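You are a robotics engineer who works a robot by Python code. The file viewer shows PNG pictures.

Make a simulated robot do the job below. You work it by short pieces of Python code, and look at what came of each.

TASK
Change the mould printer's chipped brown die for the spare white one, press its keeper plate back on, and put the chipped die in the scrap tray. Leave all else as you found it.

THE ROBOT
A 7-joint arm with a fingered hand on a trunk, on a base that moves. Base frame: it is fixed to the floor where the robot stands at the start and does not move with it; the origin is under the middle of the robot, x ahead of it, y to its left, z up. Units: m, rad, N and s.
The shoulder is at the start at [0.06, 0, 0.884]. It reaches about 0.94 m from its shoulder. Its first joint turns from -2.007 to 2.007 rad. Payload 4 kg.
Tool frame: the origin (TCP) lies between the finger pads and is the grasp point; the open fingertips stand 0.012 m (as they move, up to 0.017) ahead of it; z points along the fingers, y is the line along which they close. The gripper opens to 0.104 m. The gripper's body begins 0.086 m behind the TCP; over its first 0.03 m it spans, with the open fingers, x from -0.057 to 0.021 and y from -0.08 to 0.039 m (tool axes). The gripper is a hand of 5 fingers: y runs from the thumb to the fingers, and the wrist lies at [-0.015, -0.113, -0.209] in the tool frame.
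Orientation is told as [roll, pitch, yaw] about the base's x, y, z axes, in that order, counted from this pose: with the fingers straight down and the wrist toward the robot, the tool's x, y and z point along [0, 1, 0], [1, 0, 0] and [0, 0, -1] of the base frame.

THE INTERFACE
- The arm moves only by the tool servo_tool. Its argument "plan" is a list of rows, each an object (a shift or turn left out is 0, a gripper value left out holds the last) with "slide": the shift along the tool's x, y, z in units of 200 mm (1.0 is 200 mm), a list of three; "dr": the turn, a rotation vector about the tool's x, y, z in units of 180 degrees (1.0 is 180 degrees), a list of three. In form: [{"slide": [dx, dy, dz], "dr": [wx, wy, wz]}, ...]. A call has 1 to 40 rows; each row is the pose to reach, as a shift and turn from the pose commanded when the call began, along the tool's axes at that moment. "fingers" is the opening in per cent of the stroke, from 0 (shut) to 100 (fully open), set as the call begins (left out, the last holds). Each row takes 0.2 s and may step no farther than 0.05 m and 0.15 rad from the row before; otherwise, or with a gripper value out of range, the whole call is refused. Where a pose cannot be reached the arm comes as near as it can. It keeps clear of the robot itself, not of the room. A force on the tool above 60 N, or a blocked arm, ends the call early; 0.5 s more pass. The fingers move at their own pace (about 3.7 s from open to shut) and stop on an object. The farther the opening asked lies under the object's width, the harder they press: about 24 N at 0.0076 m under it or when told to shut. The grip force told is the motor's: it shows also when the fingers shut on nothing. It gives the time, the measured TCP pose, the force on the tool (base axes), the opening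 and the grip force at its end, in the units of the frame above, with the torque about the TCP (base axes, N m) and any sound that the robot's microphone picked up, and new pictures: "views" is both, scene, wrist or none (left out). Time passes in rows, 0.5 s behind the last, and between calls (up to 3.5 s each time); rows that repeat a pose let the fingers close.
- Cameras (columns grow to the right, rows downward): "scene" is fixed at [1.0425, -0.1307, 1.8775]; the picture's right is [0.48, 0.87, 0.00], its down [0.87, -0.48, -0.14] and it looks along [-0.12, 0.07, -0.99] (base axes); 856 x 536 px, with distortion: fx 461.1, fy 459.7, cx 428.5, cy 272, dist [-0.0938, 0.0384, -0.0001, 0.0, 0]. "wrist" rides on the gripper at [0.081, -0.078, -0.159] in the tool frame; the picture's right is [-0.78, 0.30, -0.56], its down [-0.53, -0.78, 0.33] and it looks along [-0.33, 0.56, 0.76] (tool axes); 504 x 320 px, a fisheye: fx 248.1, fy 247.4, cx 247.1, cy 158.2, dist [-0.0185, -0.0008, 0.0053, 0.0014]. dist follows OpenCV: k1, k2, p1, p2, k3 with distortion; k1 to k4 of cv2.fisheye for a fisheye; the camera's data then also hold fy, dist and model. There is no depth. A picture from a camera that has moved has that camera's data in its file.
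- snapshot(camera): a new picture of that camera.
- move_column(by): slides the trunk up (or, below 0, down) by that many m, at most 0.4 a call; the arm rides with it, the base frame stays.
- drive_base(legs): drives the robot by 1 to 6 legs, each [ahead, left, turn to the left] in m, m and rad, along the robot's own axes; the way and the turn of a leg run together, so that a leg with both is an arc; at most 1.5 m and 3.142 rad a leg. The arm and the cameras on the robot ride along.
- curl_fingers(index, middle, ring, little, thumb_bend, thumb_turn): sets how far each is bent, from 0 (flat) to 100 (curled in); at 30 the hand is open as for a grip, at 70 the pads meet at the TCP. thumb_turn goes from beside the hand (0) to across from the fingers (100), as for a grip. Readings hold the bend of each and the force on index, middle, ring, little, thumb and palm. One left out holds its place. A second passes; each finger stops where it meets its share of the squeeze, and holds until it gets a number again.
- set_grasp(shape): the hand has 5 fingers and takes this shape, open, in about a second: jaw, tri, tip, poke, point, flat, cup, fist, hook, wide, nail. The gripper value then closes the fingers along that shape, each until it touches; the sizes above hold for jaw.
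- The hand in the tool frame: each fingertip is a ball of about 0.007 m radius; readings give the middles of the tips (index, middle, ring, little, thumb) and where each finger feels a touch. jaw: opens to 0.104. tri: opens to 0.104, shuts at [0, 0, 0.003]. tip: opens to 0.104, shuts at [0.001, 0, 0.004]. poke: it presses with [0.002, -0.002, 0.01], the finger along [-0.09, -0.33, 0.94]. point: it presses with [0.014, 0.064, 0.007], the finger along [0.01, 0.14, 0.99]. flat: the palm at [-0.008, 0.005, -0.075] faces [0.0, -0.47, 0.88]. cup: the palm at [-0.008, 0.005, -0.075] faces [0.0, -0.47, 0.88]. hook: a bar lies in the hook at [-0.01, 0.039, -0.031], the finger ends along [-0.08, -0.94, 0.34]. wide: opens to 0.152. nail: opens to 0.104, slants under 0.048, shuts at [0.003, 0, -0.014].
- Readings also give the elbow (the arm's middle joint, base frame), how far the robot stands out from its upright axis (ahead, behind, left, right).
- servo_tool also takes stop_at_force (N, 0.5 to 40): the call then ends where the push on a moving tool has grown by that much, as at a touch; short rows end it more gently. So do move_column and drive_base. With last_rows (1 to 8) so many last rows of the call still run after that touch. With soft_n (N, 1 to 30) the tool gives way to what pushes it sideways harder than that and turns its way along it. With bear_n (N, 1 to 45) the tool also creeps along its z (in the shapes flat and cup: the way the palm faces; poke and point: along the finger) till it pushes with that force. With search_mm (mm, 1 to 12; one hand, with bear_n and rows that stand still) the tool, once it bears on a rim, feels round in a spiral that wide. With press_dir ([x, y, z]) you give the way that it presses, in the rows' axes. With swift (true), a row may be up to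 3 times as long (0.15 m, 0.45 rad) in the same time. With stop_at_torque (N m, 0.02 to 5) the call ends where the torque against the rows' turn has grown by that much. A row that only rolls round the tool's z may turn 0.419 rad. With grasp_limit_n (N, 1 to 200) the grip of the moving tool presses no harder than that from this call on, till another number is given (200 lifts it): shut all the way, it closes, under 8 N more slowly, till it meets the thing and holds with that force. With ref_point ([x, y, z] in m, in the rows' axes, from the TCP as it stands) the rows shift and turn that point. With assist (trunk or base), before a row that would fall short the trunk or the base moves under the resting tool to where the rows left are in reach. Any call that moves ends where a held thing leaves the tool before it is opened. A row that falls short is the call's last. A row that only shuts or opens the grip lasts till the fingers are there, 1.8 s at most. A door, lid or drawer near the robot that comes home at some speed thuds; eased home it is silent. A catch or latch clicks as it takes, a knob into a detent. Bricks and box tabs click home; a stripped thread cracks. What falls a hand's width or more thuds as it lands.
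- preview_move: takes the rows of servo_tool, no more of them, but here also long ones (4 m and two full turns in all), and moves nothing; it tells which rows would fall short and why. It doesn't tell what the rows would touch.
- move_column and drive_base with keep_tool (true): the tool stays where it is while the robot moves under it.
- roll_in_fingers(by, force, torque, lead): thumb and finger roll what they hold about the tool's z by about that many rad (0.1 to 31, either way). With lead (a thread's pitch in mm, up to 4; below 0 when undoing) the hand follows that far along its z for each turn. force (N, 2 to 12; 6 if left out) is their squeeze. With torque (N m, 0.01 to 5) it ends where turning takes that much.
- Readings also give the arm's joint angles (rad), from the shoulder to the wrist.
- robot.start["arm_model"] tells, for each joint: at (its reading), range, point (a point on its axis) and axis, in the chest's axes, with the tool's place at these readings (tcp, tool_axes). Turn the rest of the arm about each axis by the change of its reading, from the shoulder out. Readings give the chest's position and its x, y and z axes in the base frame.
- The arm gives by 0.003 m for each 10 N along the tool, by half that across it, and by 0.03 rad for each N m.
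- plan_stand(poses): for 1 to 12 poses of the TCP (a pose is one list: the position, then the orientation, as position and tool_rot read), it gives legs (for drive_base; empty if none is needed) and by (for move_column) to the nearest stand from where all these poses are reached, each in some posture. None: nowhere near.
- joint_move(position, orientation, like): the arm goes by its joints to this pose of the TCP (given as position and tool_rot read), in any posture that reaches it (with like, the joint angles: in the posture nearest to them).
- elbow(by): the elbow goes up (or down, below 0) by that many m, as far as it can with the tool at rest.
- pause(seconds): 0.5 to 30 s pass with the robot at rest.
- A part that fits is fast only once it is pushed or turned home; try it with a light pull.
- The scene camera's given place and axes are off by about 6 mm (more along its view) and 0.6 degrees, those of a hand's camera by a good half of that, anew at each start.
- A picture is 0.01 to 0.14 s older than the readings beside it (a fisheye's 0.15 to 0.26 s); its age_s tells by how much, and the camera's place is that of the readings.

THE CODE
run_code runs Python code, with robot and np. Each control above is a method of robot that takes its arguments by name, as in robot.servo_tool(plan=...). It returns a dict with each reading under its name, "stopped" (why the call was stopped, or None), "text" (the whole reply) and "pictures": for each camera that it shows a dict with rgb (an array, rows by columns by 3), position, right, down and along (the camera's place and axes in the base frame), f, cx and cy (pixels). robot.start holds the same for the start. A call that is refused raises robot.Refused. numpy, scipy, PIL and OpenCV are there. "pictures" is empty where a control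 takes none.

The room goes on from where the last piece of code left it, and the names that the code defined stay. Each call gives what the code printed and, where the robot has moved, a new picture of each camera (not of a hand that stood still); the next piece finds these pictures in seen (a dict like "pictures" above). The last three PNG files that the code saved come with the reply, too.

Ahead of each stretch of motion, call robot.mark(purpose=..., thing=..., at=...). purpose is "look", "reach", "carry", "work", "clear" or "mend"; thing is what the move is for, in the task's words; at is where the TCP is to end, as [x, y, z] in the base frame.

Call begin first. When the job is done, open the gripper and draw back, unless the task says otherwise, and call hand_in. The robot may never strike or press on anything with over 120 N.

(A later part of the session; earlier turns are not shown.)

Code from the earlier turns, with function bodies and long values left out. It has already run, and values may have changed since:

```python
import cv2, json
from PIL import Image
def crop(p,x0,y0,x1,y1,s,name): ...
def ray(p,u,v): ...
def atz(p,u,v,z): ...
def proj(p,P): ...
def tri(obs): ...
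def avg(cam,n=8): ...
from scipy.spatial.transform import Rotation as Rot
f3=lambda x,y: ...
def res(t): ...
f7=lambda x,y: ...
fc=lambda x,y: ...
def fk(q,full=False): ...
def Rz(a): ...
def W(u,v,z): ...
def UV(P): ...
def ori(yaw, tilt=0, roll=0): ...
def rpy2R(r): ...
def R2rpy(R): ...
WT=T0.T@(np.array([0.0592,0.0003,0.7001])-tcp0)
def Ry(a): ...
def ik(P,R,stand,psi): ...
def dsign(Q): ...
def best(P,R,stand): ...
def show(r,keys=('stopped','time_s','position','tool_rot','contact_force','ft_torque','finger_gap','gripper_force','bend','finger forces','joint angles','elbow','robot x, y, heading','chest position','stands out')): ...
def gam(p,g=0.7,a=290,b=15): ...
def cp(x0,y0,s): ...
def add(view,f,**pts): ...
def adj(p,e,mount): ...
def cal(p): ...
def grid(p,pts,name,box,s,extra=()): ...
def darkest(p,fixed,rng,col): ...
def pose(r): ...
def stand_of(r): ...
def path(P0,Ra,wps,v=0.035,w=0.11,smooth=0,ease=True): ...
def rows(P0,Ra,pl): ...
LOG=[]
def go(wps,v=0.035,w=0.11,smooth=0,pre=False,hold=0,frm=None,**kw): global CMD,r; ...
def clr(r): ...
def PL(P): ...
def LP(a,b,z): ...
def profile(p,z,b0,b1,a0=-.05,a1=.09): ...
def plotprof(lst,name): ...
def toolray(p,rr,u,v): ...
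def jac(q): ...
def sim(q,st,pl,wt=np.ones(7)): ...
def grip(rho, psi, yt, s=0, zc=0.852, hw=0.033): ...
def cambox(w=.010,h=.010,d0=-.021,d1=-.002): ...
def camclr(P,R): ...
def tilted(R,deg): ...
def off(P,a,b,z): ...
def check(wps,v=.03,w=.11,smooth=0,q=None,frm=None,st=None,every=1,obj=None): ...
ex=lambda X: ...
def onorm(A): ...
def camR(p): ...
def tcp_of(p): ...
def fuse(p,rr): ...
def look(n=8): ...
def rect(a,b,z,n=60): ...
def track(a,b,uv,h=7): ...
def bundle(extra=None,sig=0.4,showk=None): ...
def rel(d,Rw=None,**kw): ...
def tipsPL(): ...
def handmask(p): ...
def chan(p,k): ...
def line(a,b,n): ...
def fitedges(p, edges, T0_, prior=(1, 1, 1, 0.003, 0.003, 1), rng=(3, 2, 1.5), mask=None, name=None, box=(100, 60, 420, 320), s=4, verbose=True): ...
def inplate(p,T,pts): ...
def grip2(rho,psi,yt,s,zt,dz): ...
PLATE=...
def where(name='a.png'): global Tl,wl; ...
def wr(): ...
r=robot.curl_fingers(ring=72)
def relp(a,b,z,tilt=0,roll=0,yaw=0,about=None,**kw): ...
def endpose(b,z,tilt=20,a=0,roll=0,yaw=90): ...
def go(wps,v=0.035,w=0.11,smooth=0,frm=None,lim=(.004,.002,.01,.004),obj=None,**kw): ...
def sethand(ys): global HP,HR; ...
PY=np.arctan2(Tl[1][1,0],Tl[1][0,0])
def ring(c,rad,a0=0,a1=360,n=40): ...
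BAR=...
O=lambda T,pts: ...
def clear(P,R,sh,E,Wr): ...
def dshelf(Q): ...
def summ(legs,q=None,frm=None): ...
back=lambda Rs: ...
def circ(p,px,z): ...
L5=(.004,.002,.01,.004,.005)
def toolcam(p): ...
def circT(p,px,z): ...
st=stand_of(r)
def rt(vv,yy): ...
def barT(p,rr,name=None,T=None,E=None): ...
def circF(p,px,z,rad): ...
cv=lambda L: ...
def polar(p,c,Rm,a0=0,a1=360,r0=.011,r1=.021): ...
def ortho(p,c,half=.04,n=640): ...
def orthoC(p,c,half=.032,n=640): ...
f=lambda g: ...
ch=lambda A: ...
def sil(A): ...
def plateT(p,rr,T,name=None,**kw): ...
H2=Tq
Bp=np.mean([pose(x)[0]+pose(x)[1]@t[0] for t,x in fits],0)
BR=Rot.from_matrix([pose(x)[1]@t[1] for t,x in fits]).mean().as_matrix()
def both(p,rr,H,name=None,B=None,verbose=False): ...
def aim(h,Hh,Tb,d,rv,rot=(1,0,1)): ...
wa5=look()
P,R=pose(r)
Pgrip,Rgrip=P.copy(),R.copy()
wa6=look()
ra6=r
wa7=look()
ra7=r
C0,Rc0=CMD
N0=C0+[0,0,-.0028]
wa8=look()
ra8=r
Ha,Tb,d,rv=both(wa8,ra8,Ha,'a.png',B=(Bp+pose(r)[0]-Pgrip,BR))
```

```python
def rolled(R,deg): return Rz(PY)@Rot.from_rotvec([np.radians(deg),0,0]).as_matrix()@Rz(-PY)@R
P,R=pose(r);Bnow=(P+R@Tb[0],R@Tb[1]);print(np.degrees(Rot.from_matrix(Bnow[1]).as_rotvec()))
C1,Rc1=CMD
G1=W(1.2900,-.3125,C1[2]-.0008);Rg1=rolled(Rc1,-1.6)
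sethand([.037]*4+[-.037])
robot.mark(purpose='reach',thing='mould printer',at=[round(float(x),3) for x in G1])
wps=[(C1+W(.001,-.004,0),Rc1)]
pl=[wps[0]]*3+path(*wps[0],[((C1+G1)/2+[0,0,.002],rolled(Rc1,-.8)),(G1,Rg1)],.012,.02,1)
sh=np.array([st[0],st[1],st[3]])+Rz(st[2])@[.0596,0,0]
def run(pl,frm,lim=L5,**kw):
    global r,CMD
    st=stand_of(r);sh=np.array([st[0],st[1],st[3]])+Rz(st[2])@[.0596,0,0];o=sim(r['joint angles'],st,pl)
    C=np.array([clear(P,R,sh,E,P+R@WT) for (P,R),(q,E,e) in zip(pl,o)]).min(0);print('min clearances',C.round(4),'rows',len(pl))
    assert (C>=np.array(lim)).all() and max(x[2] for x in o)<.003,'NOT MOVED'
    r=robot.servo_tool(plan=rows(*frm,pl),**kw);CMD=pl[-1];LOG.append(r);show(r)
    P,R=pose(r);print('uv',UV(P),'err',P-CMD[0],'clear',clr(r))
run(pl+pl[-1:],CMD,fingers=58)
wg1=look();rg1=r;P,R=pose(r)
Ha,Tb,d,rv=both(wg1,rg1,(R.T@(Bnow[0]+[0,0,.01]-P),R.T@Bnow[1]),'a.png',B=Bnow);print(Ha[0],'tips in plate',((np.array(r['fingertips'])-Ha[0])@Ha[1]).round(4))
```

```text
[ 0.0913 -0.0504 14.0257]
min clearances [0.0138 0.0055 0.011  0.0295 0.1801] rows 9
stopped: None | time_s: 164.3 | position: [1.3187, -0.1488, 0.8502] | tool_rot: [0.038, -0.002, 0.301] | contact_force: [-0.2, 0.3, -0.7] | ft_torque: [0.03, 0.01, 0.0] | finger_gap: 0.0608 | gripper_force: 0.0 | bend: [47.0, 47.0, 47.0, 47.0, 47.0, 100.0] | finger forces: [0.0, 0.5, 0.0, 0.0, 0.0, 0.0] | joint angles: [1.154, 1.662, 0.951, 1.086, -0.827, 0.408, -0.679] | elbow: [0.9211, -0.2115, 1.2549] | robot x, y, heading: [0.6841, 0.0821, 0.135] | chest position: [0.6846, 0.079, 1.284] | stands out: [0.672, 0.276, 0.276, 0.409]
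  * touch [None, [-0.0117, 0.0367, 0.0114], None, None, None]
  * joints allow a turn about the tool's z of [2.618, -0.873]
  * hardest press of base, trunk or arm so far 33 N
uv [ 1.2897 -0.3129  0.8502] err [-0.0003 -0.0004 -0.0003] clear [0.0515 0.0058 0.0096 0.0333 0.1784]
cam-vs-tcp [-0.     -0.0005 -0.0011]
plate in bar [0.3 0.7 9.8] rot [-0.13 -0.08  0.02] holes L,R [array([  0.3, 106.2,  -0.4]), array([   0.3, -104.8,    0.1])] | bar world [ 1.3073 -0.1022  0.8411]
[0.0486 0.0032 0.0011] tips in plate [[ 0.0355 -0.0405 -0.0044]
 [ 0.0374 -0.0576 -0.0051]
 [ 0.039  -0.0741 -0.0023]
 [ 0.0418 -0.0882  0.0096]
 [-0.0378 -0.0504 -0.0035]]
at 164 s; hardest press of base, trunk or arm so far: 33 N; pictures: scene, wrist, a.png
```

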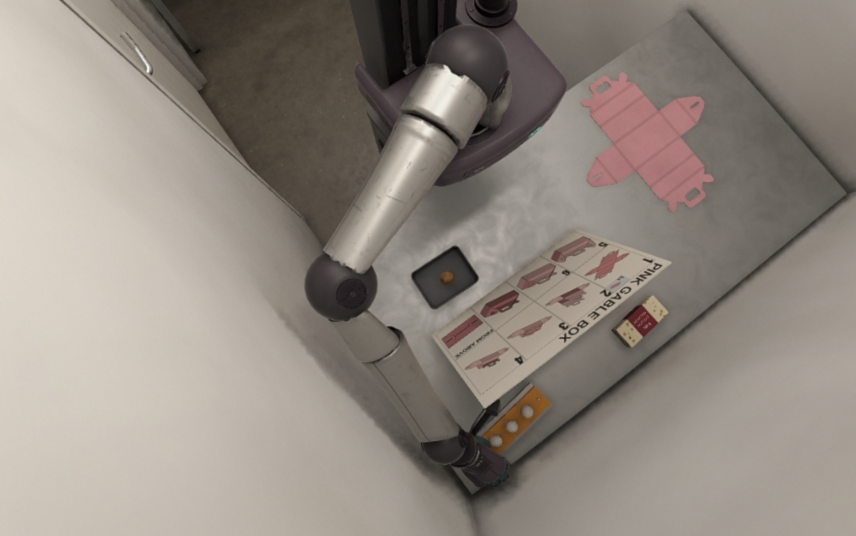

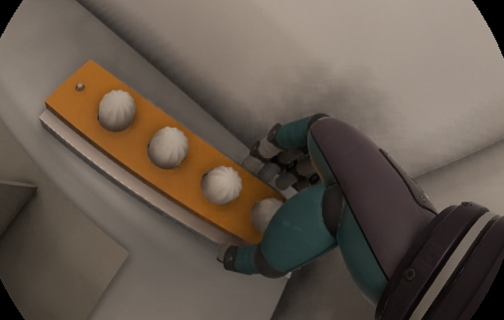

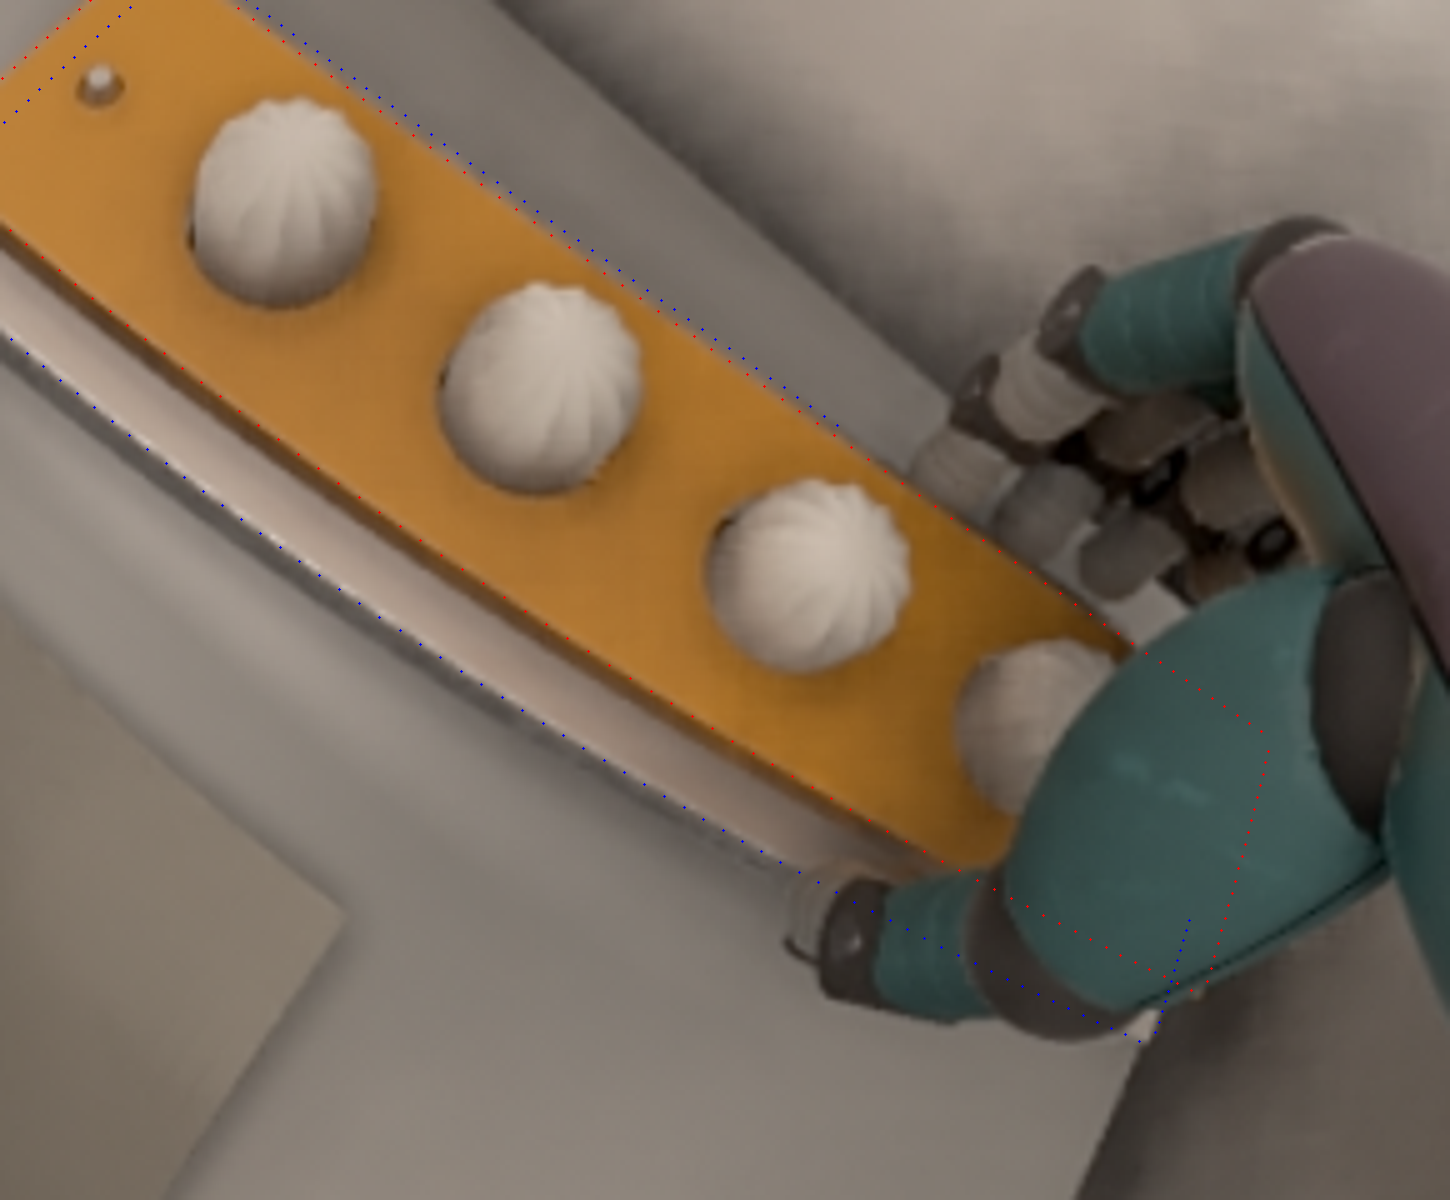

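```python
C1,Rc1=CMD
sethand([.031]*4+[-.031])
A=(C1+W(.0005,0,.0008),Rc1)
Re=Rz(np.radians(-.8))@rolled(Rc1,2.8)
E1=(W(1.2835,-.2545,A[0][2]),Re);E2=(W(1.2845,-.2625,A[0][2]),Re)
robot.mark(purpose='work',thing='mould printer',at=[round(float(x),3) for x in E2[0]])
pl=[A]*5+path(*A,[E1],.007,.02)+[E1]+[((E1[0]+E2[0])/2,Re),E2,E2]
run(pl,CMD,fingers=32,grasp_limit_n=200)
wg2=look();rg2=r;P,R=pose(r)
Bg=(P+R@Tb[0]+W(0,-.002,0),Rz(np.radians(13.3)));Bg[0][2]=.841
Ha,Tb,d,rv=both(wg2,rg2,(R.T@(Bg[0]+[0,0,.01]-P),R.T@Bg[1]),'a.png',B=Bg,verbose=True)
Bnow=(P+R@Tb[0],R@Tb[1]);print(UV(Bnow[0]),np.degrees(Rot.from_matrix(Bnow[1]).as_rotvec()),Ha[0])
```

```text
min clearances [0.0045 0.008  0.011  0.0275 0.1788] rows 19
stopped: None | time_s: 168.7 | position: [1.3073, -0.1009, 0.8519] | tool_rot: [0.08, -0.006, 0.291] | contact_force: [-0.4, -4.8, 0.8] | ft_torque: [-0.12, 0.03, 0.2] | finger_gap: 0.0425 | gripper_force: 24.1 | bend: [52.0, 52.0, 52.0, 56.0, 58.0, 100.0] | finger forces: [12.1, 5.5, 3.7, 0.0, 22.3, 0.0] | joint angles: [1.127, 1.595, 0.867, 1.229, -0.812, 0.298, -0.552] | elbow: [0.9331, -0.2033, 1.2773] | robot x, y, heading: [0.684, 0.0823, 0.135] | chest position: [0.6845, 0.0787, 1.284] | stands out: [0.663, 0.276, 0.276, 0.388]
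  * touch [[0.0065, 0.0268, 0.004], [-0.0104, 0.0264, 0.004], [-0.0269, 0.0264, 0.0002], None, [-0.0013, -0.0246, 0.0025]]
  * joints allow a turn about the tool's z of [2.793, -1.222]
  * heard pop
  * hardest press of base, trunk or arm so far 33 N
uv [ 1.2843 -0.264   0.8519] err [ 0.     -0.0015  0.0006] clear [0.0132 0.0141 0.0344 0.0274 0.1833]
cam-vs-tcp [-0.001  -0.0004  0.0004]
fit [-0.0027  0.0009  0.0006  0.0074  0.0022  0.0473] [(48, 0.0), (56, -0.01), (20, 0.0), None]
fit [ 0.0212 -0.0671 -0.0864  0.     -0.      0.0466] [(49, 0.01), None, (4, -0.02), None]
plate in bar [-20.7  69.   97. ] rot [0.43 0.11 0.04] holes L,R [array([-20.8, 174.6,  87.8]), array([-20.7, -36.4,  86.2])] | bar world [ 1.3326 -0.1162  0.7546]
[ 1.3075 -0.2823  0.7546] [ 0.0004 -0.     15.9721] [ 0.0472 -0.      0.0041]
at 169 s; hardest press of base, trunk or arm so far: 33 N; pictures: scene, wrist, a.png
```

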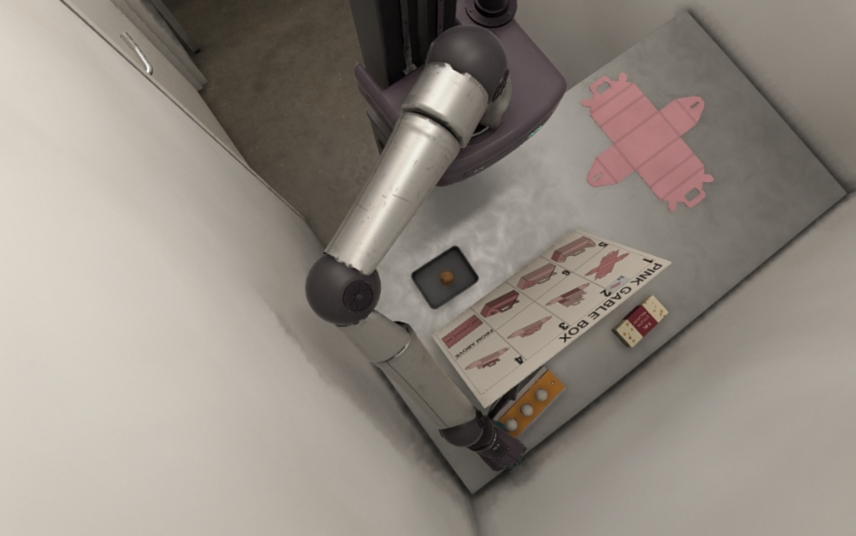

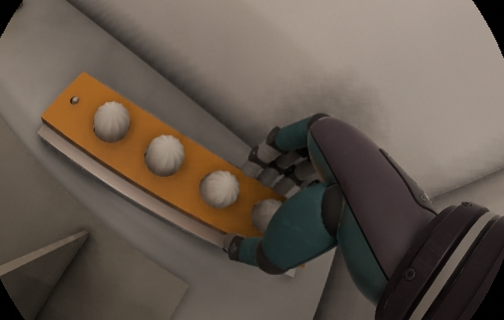

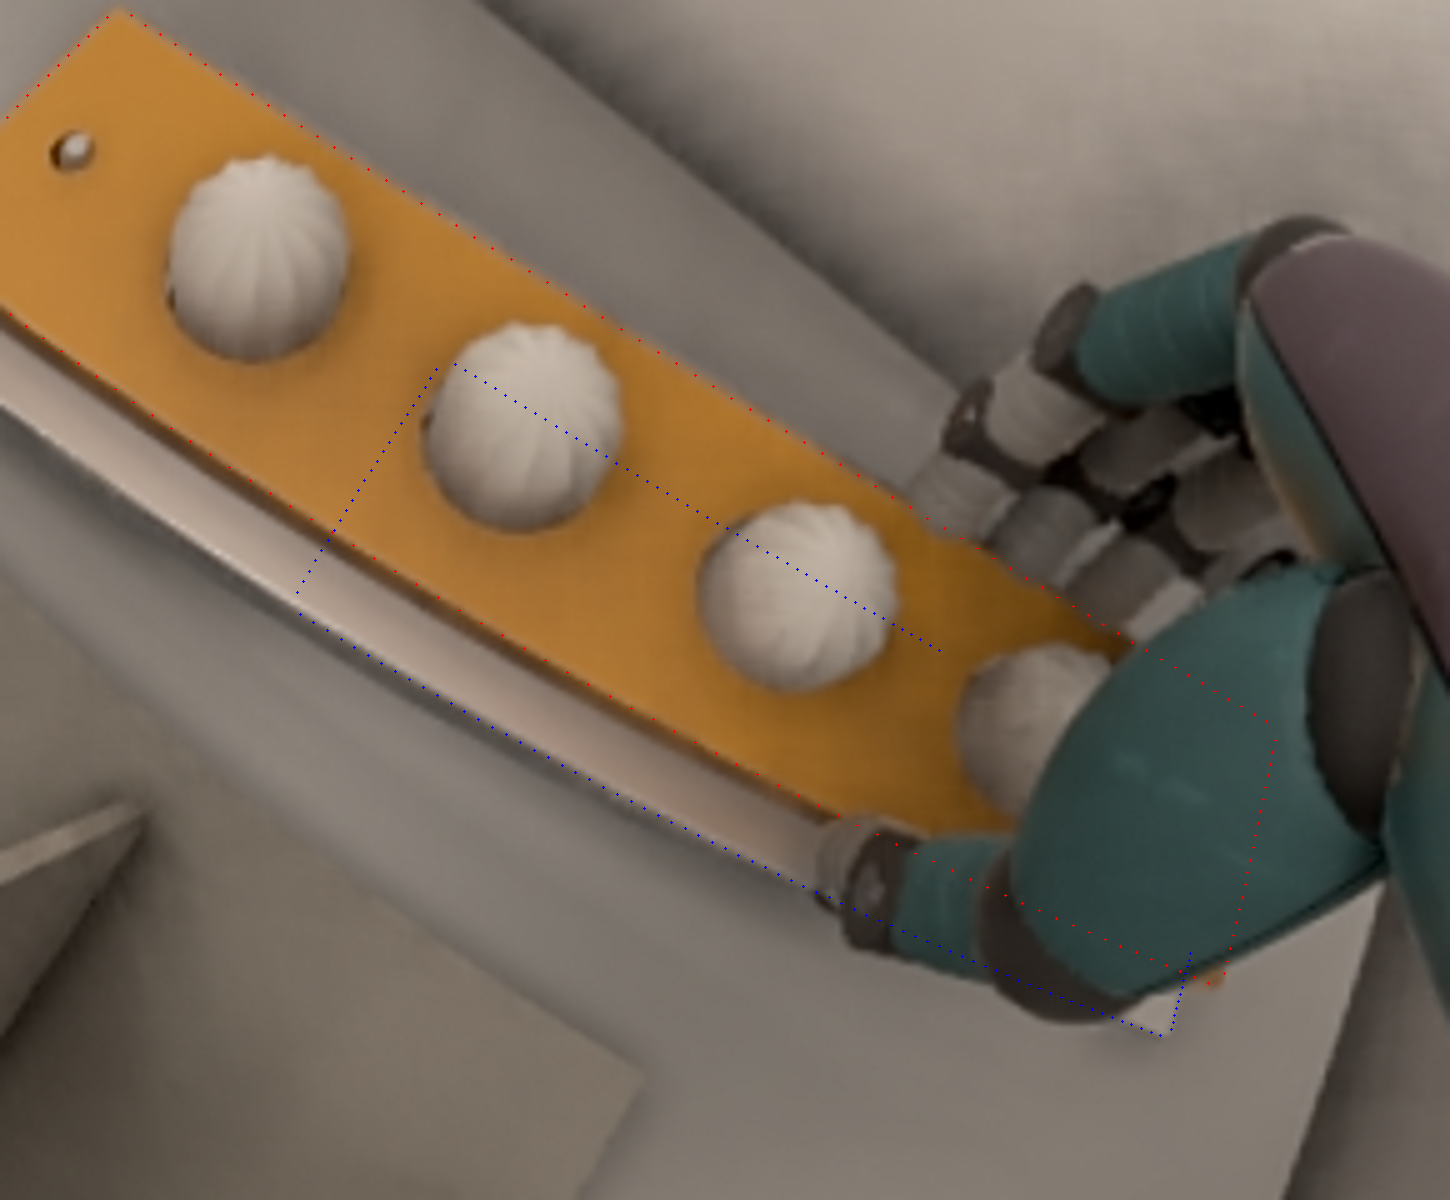

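```python
def rolled(R,deg,y=None):
    y=np.radians(16) if y is None else y
    return Rz(y)@Rot.from_rotvec([np.radians(deg),0,0]).as_matrix()@Rz(-y)@R
Pl=(P+R@Ha[0],Rz(Rot.from_matrix(R@Ha[1]).as_rotvec()[2]));print(UV(Pl[0]))
C1,Rc1=CMD
G2=Pl[0]+Pl[1]@[-.001,-.0995,0];G2[2]=C1[2]-.0003;Rg2=ori(15.2,0,2.0);print(UV(G2))
sethand([.0355]*4+[-.0355])
robot.mark(purpose='reach',thing='mould printer',at=[round(float(x),3) for x in G2])
w0=(C1+W(0,-.004,0),Rc1)
Rm=Rot.from_matrix([Rc1,Rg2]).mean().as_matrix()
pl=[w0]*3+path(*w0,[((w0[0]+G2)/2+[0,0,.002],Rm),(G2,Rg2)],.012,.02,1)
run(pl+pl[-1:],CMD,fingers=56)
wg3=look();rg3=r;P,R=pose(r)
Ha=plateT(wg3,rg3,Pl,'a.png');print(Ha[0],UV(P+R@Ha[0]),'tips in plate',((np.array(r['fingertips'])-Ha[0])@Ha[1]).round(4))
```

```text
[ 1.2765 -0.2172  0.8516]
[ 1.2908 -0.3157  0.851 ]
min clearances [0.0157 0.0055 0.0114 0.0283 0.1805] rows 10
stopped: None | time_s: 171.0 | position: [1.3209, -0.1521, 0.8514] | tool_rot: [0.039, -0.003, 0.269] | contact_force: [0.4, 1.1, 2.6] | ft_torque: [-0.01, -0.08, 0.02] | finger_gap: 0.0595 | gripper_force: 0.0 | bend: [47.0, 48.0, 47.0, 48.0, 47.0, 100.0] | finger forces: [0.0, 1.3, 0.1, 0.0, 0.0, 0.1] | joint angles: [1.152, 1.655, 0.941, 1.087, -0.841, 0.389, -0.634] | elbow: [0.9237, -0.2117, 1.2549] | robot x, y, heading: [0.6841, 0.0821, 0.135] | chest position: [0.6844, 0.079, 1.2841] | stands out: [0.673, 0.276, 0.276, 0.409]
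  * touch [None, [-0.0151, 0.0352, 0.0121], None, None, None]
  * joints allow a turn about the tool's z of [2.618, -0.873]
  * hardest press of base, trunk or arm so far 33 N
uv [ 1.2914 -0.3165  0.8514] err [ 0.0007 -0.0006  0.0004] clear [0.0519 0.0049 0.0093 0.036  0.1794]
cam-vs-tcp [-0.0006 -0.001  -0.0015]
fit [ 0.0004 -0.001   0.0004 -0.0008 -0.0017 -0.0129] [(65, -0.0), (70, -0.0), (17, 0.1), (14, 0.04)]
[ 0.0993 -0.0002  0.0032] [ 1.277  -0.2181  0.852 ] tips in plate [[ 0.0366 -0.0929 -0.0044]
 [ 0.0368 -0.1099 -0.0047]
 [ 0.0373 -0.1263 -0.0014]
 [ 0.0399 -0.1423  0.0093]
 [-0.0377 -0.0991 -0.0039]]
at 171 s; hardest press of base, trunk or arm so far: 33 N; pictures: scene, wrist, a.png
```

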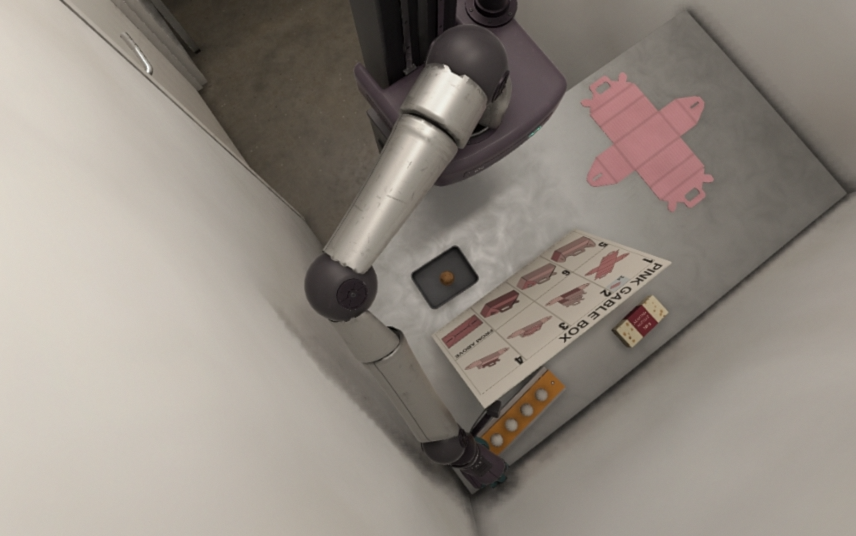

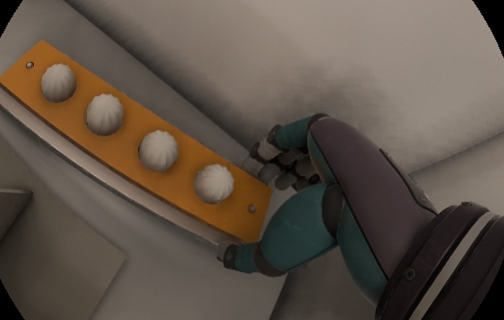

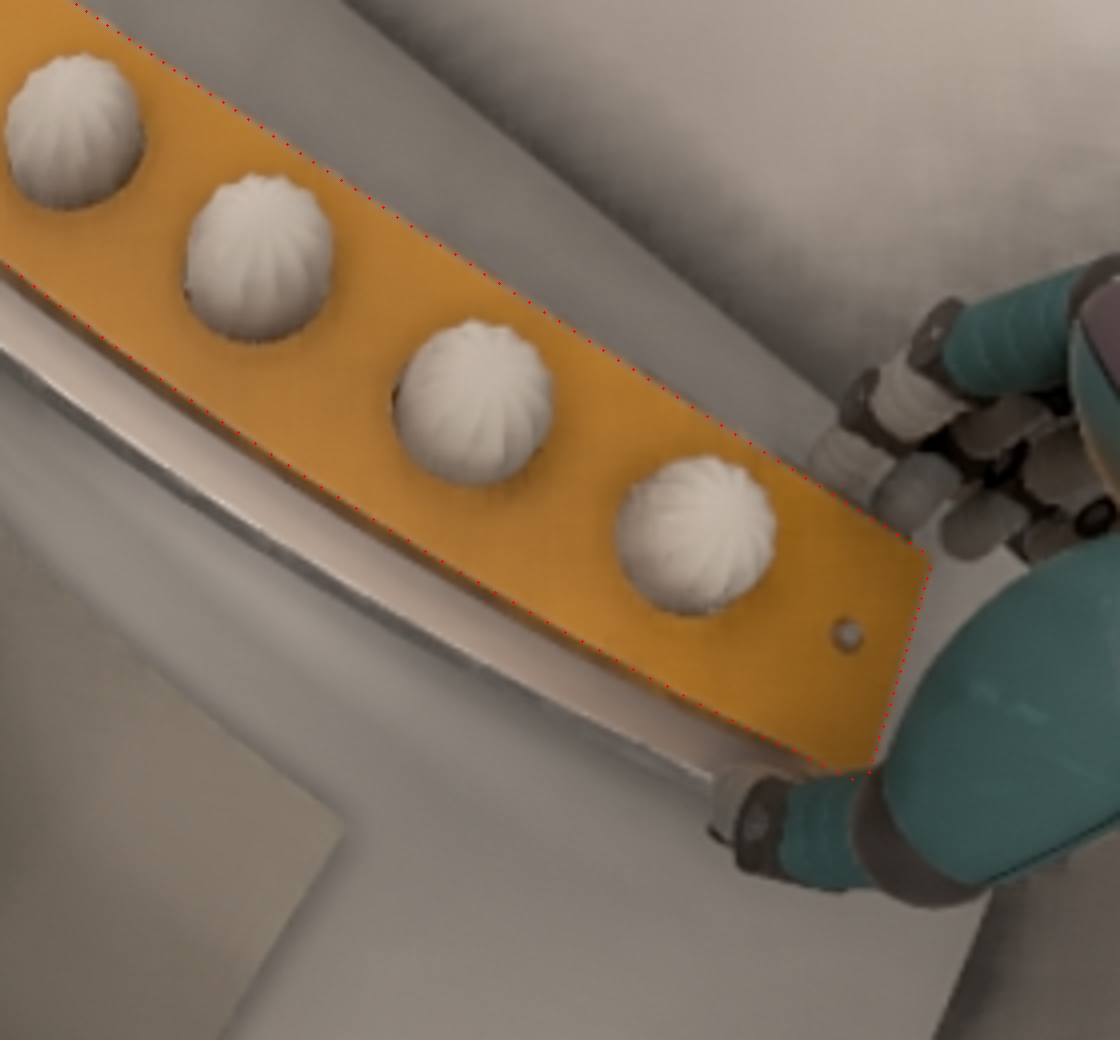

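```python
C1,Rc1=CMD
sethand([.031,.031,.026,.026,-.031])
A=(C1+W(0,0,.0006),Rc1)
Re=Rz(np.radians(-1.5))@Rc1
E1=(W(1.2855,-.2695,A[0][2]),Re);E2=(W(1.2862,-.2785,A[0][2]),Re)
robot.mark(purpose='work',thing='mould printer',at=[round(float(x),3) for x in E2[0]])
pl=[A]*4+path(*A,[E1],.007,.02)+[E1]+[((E1[0]+E2[0])/2,Re),E2,E2]
run(pl,CMD,fingers=32,grasp_limit_n=200)
wg4=look();rg4=r;P,R=pose(r)
Ha=fitedges(toolcam(wg4),PLATE,Ha,prior=(1,1,1,.02,.02,1),rng=(8,5,3,1.5),mask=handmask(cal(wg4)),name='a.png',box=(0,30,320,290))
print(Ha[0],UV(P+R@Ha[0]),np.degrees(Rot.from_matrix(R@Ha[1]).as_rotvec()),'tips in plate',((np.array(r['fingertips'])-Ha[0])@Ha[1]).round(4))
```

```text
min clearances [0.0041 0.0078 0.0114 0.0331 0.1797] rows 16
stopped: None | time_s: 174.8 | position: [1.3106, -0.116, 0.8524] | tool_rot: [0.035, -0.003, 0.251] | contact_force: [-0.1, -2.5, -0.1] | ft_torque: [-0.02, -0.08, 0.24] | finger_gap: 0.0422 | gripper_force: 23.7 | bend: [51.0, 51.0, 57.0, 56.0, 58.0, 100.0] | finger forces: [13.0, 8.5, 0.0, 0.0, 22.1, 0.1] | joint angles: [1.101, 1.562, 0.81, 1.227, -0.84, 0.244, -0.469] | elbow: [0.9405, -0.2032, 1.2862] | robot x, y, heading: [0.684, 0.0823, 0.137] | chest position: [0.6845, 0.079, 1.2841] | stands out: [0.664, 0.276, 0.276, 0.386]
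  * touch [[0.007, 0.0266, 0.0045], [-0.0119, 0.0277, 0.0034], None, None, [-0.0007, -0.0254, 0.0032]]
  * joints allow a turn about the tool's z of [2.618, -1.222]
  * hardest press of base, trunk or arm so far 33 N
uv [ 1.2857 -0.2793  0.8524] err [-0.0004 -0.0009  0.0008] clear [0.0149 0.013  0.0335 0.0318 0.1895]
cam-vs-tcp [-0.0004 -0.0001 -0.0008]
fit [-0.0037  0.0001 -0.0001  0.0018  0.0013  0.0429] [(58, -0.0), (69, -0.01), (13, 0.0), (16, 0.01)]
[ 0.0995 -0.0039  0.0034] [ 1.2695 -0.1811  0.8525] [-0.1729 -0.0407 16.6975] tips in plate [[ 0.0314 -0.0949 -0.0044]
 [ 0.0308 -0.1119 -0.0042]
 [ 0.0238 -0.1278 -0.0013]
 [ 0.0251 -0.1439  0.0104]
 [-0.0291 -0.0996 -0.0032]]
at 175 s; hardest press of base, trunk or arm so far: 33 N; pictures: scene, wrist, a.png
```

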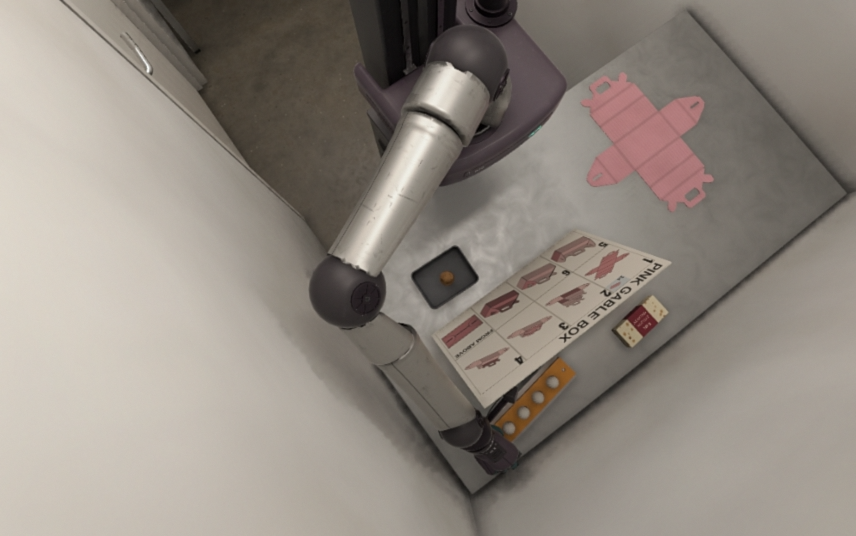

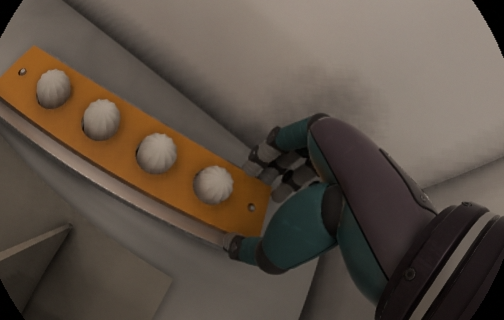

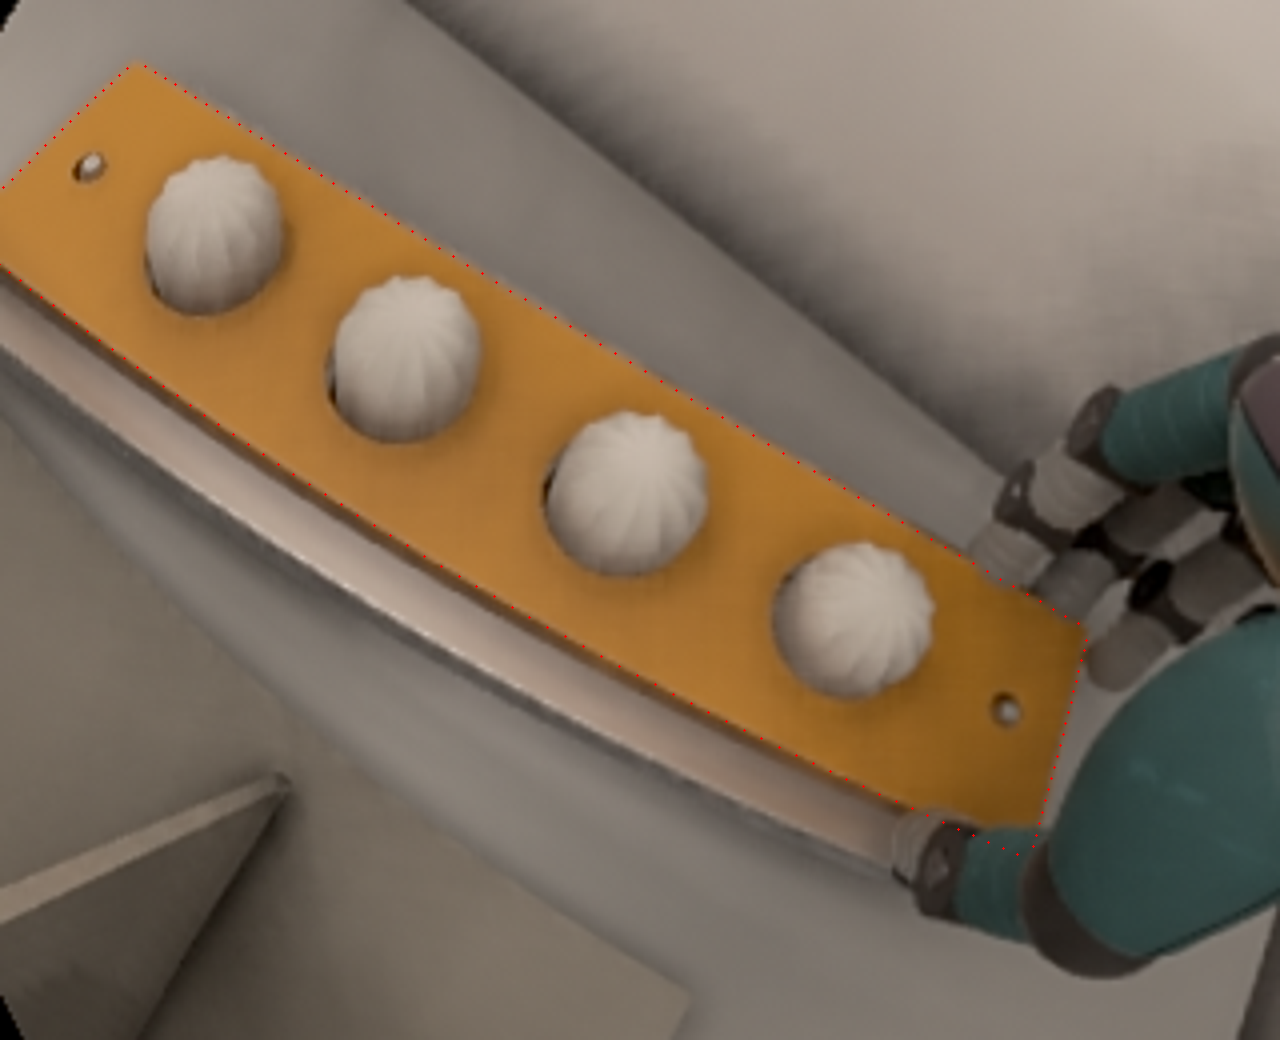

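```python
def overlay(p,H,name):
    q=toolcam(p);B=(H[0]+H[1]@[0,0,-.010],H[1]);tiles=[]
    pts=np.vstack([B[0]+e[0]@B[1].T for e in (BAR[0],BAR[2],BAR[3])]+[B[0]+np.array([[-.0257,b,0] for b in np.linspace(-.119,.119,80)])@B[1].T])
    pin=np.vstack([B[0]+ring([0,b,.013],.002,n=13)[0]@B[1].T for b in (.1055,-.1055)])
    hole=np.vstack([B[0]+ring([0,b,.010],.0035,n=17)[0]@B[1].T for b in (.1055,-.1055)])
    G=np.pad(gam(p),((40,40),(40,40),(0,0)))
    for c in ([-.015,.104,.005],[-.01,-.095,.008]):
        u,v=proj(q,B[0]+B[1]@c)[0].round().astype(int);x0,y0=u-30,v-30;s=8
        im=np.array(Image.fromarray(G[y0+40:y0+100,x0+40:x0+100]).resize((480,480),Image.BICUBIC))
        for Q,col in ((pts,(0,0,255)),(pin,(255,0,0)),(hole,(0,160,0))):
            for a,b in proj(q,Q): cv2.circle(im,(int(round((a+.5-x0)*s)),int(round((b+.5-y0)*s))),1,col,-1)
        tiles.append(im)
    return np.vstack(tiles)
def refit(p,H): return fitedges(toolcam(p),PLATE,H,prior=(1,1,1,.02,.02,1),rng=(8,5,3,1.5),mask=handmask(cal(p)),verbose=False)
H3=plateT(wg3,rg3,Pl);H5=refit(wa5,H2)
P1,R1=pose(rg1);Hg1=refit(wg1,(np.array([.0486,.0032,.0011]),R1.T@Rz(np.radians(14))))
Image.fromarray(np.hstack([overlay(wa5,H5,0),overlay(wg1,Hg1,0),overlay(wg3,H3,0),overlay(wg4,Ha,0)])).save('a.png')
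```

```text
fit [ 0.0004 -0.001   0.0004 -0.0008 -0.0017 -0.0129] [(65, -0.0), (70, -0.0), (17, 0.1), (14, 0.04)]
at 175 s; hardest press of base, trunk or arm so far: 33 N; pictures: a.png
```

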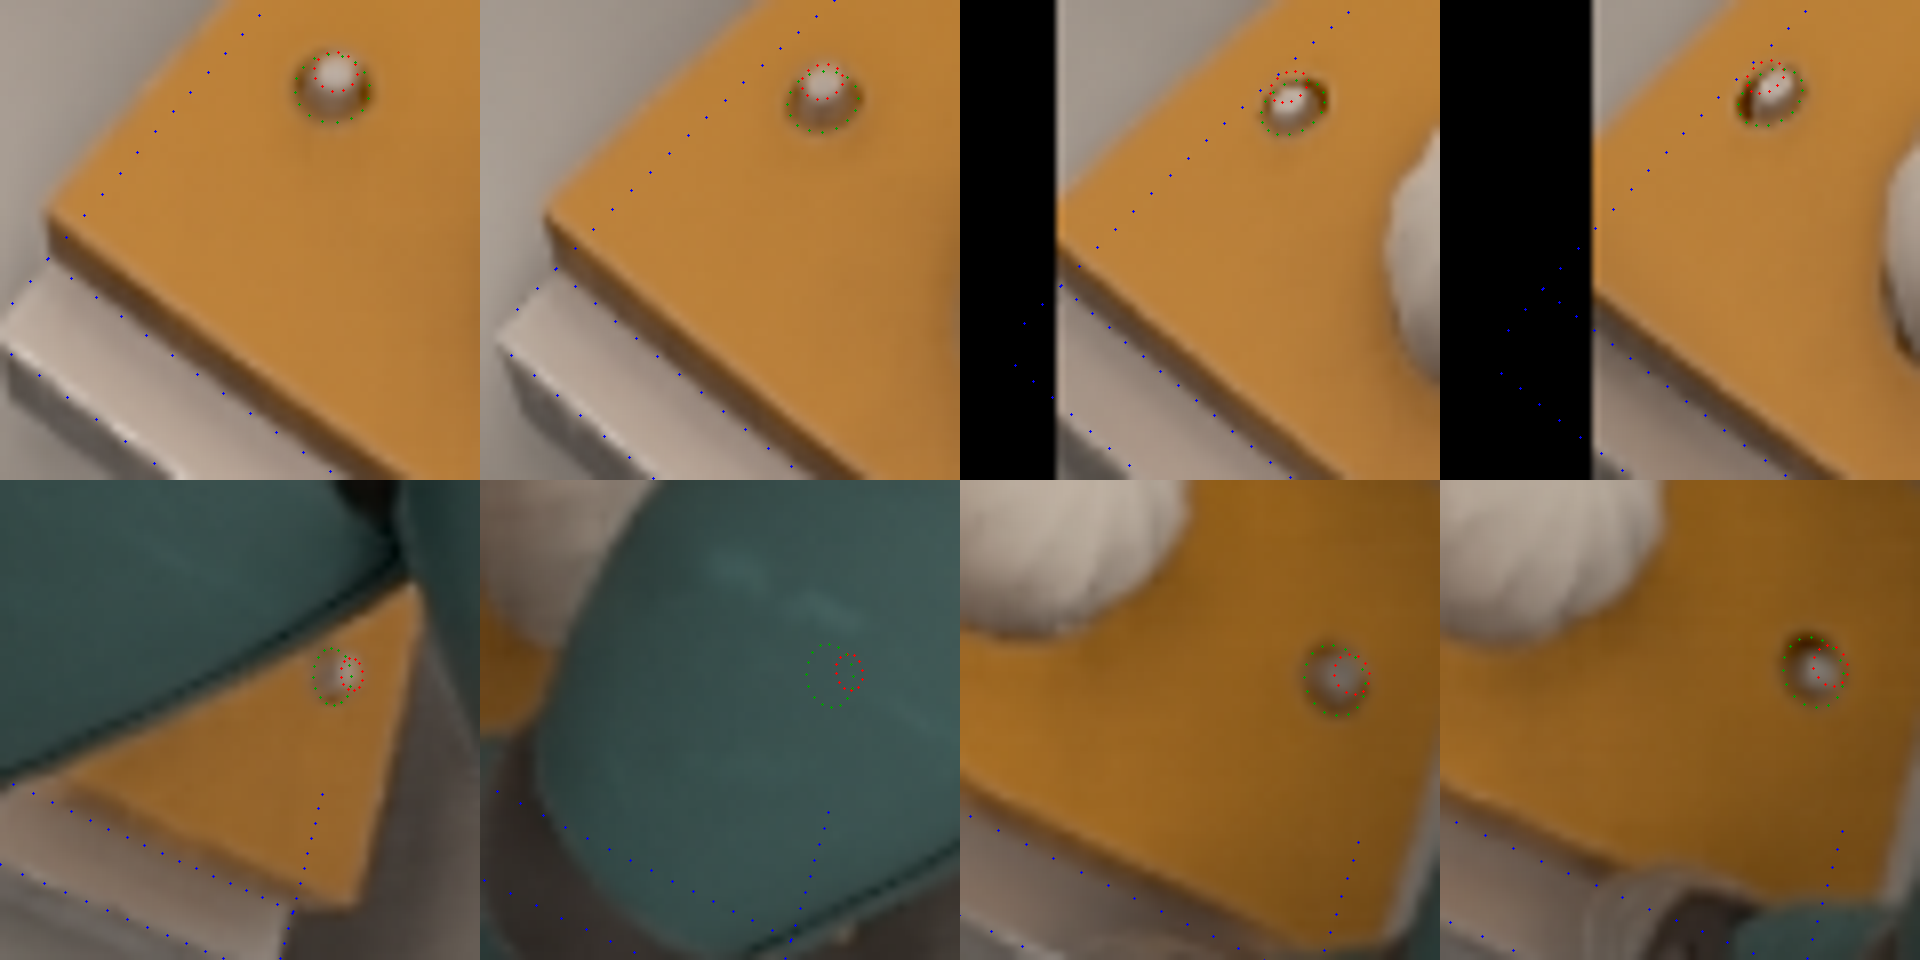

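```python
P,R=pose(r);Pl=(P+R@Ha[0],Rz(Rot.from_matrix(R@Ha[1]).as_rotvec()[2]))
C1,Rc1=CMD
Rp=ori(17,0,1.5)
Q=Pl[0]+Pl[1]@[.001,-.093,0];Q[2]=C1[2]
sethand([.0355]*4+[-.0355])
robot.mark(purpose='reach',thing='keeper plate',at=[round(float(x),3) for x in Q+[0,0,.012]])
w0=(C1+W(0,-.002,0),Rz(np.radians(1.5))@Rc1)
pl=[w0]*2+path(*w0,[(w0[0]+[0,0,.008],w0[1]),(Q+[0,0,.017],Rp)],.008,.02,.7)
run(pl,CMD,fingers=55)
sethand([.018]*4+[-.018])
robot.mark(purpose='work',thing='keeper plate',at=[round(float(x),3) for x in Q+[0,0,.0105]])
pl=[CMD]*4+path(*CMD,[(Q+[0,0,.002],Rp)],.004,.02);pl+=pl[-1:]*2
run(pl,CMD,fingers=21)
wk1=look();rk1=r;P,R=pose(r)
Hk=refit(wk1,(R.T@(Pl[0]-P),R.T@Pl[1]))
print(UV(P+R@Hk[0]),np.degrees(Rot.from_matrix(R@Hk[1]).as_rotvec()),'tips in plate',((np.array(r['fingertips'])-Hk[0])@Hk[1]).round(4))
crop(gam(wk1),0,30,320,290,4,'a.png');Image.fromarray(overlay(wk1,Hk,0)).save('b.png')
```

```text
min clearances [0.0096 0.0101 0.0333 0.0213 0.1876] rows 6
stopped: None | time_s: 176.4 | position: [1.3099, -0.1101, 0.8672] | tool_rot: [0.029, -0.001, 0.298] | contact_force: [-0.2, 0.0, -1.2] | ft_torque: [0.0, -0.02, -0.01] | finger_gap: 0.0576 | gripper_force: 0.0 | bend: [48.0, 47.0, 48.0, 48.0, 48.0, 100.0] | finger forces: [0.1, 0.0, 0.0, 0.1, 0.0, 0.0] | joint angles: [1.117, 1.536, 0.838, 1.26, -0.843, 0.276, -0.504] | elbow: [0.9349, -0.2083, 1.2967] | robot x, y, heading: [0.6841, 0.0821, 0.135] | chest position: [0.6846, 0.0791, 1.2841] | stands out: [0.667, 0.276, 0.276, 0.387]
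  * joints allow a turn about the tool's z of [2.793, -1.222]
  * hardest press of base, trunk or arm so far 33 N
uv [ 1.2858 -0.2734  0.8672] err [ 0.0001 -0.0007 -0.0014] clear [0.0112 0.0105 0.0292 0.0218 0.1954]
min clearances [0.0096 0.0203 0.0335 0.0213 0.1884] rows 11
stopped: None | time_s: 179.9 | position: [1.3095, -0.1105, 0.8611] | tool_rot: [0.029, 0.004, 0.296] | contact_force: [-2.9, -0.4, 14.3] | ft_torque: [-0.01, 0.25, 0.0] | finger_gap: 0.0238 | gripper_force: 6.5 | bend: [62.0, 61.0, 61.0, 62.0, 61.0, 100.0] | finger forces: [1.7, 1.8, 0.0, 0.0, 10.9, 0.1] | joint angles: [1.108, 1.559, 0.84, 1.232, -0.841, 0.283, -0.517] | elbow: [0.9359, -0.2025, 1.2877] | robot x, y, heading: [0.6841, 0.0821, 0.135] | chest position: [0.6835, 0.0797, 1.2853] | stands out: [0.657, 0.276, 0.276, 0.385]
  * mean force [-1.99, 0.27, 13.54]
  * touch [[0.0097, 0.0186, 0.0119], [-0.0144, 0.0161, 0.0111], None, None, [0.0038, -0.0221, 0.0125]]
  * joints allow a turn about the tool's z of [2.793, -1.222]
  * heard snap
  * hardest press of base, trunk or arm so far 33 N
uv [ 1.2853 -0.2738  0.8611] err [-0.0003 -0.0011  0.0075] clear [0.012  0.0206 0.0348 0.0251 0.1878]
cam-vs-tcp [ 0.0001 -0.0009 -0.0005]
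[ 1.2695 -0.1802  0.8509] [-0.004  -0.2816 15.9728] tips in plate [[ 0.0194 -0.088   0.0063]
 [ 0.0196 -0.1049  0.007 ]
 [ 0.0211 -0.1226  0.009 ]
 [ 0.022  -0.1369  0.0206]
 [-0.0174 -0.0936  0.0081]]
at 180 s; hardest press of base, trunk or arm so far: 33 N; pictures: scene, wrist, a.png, b.png
```

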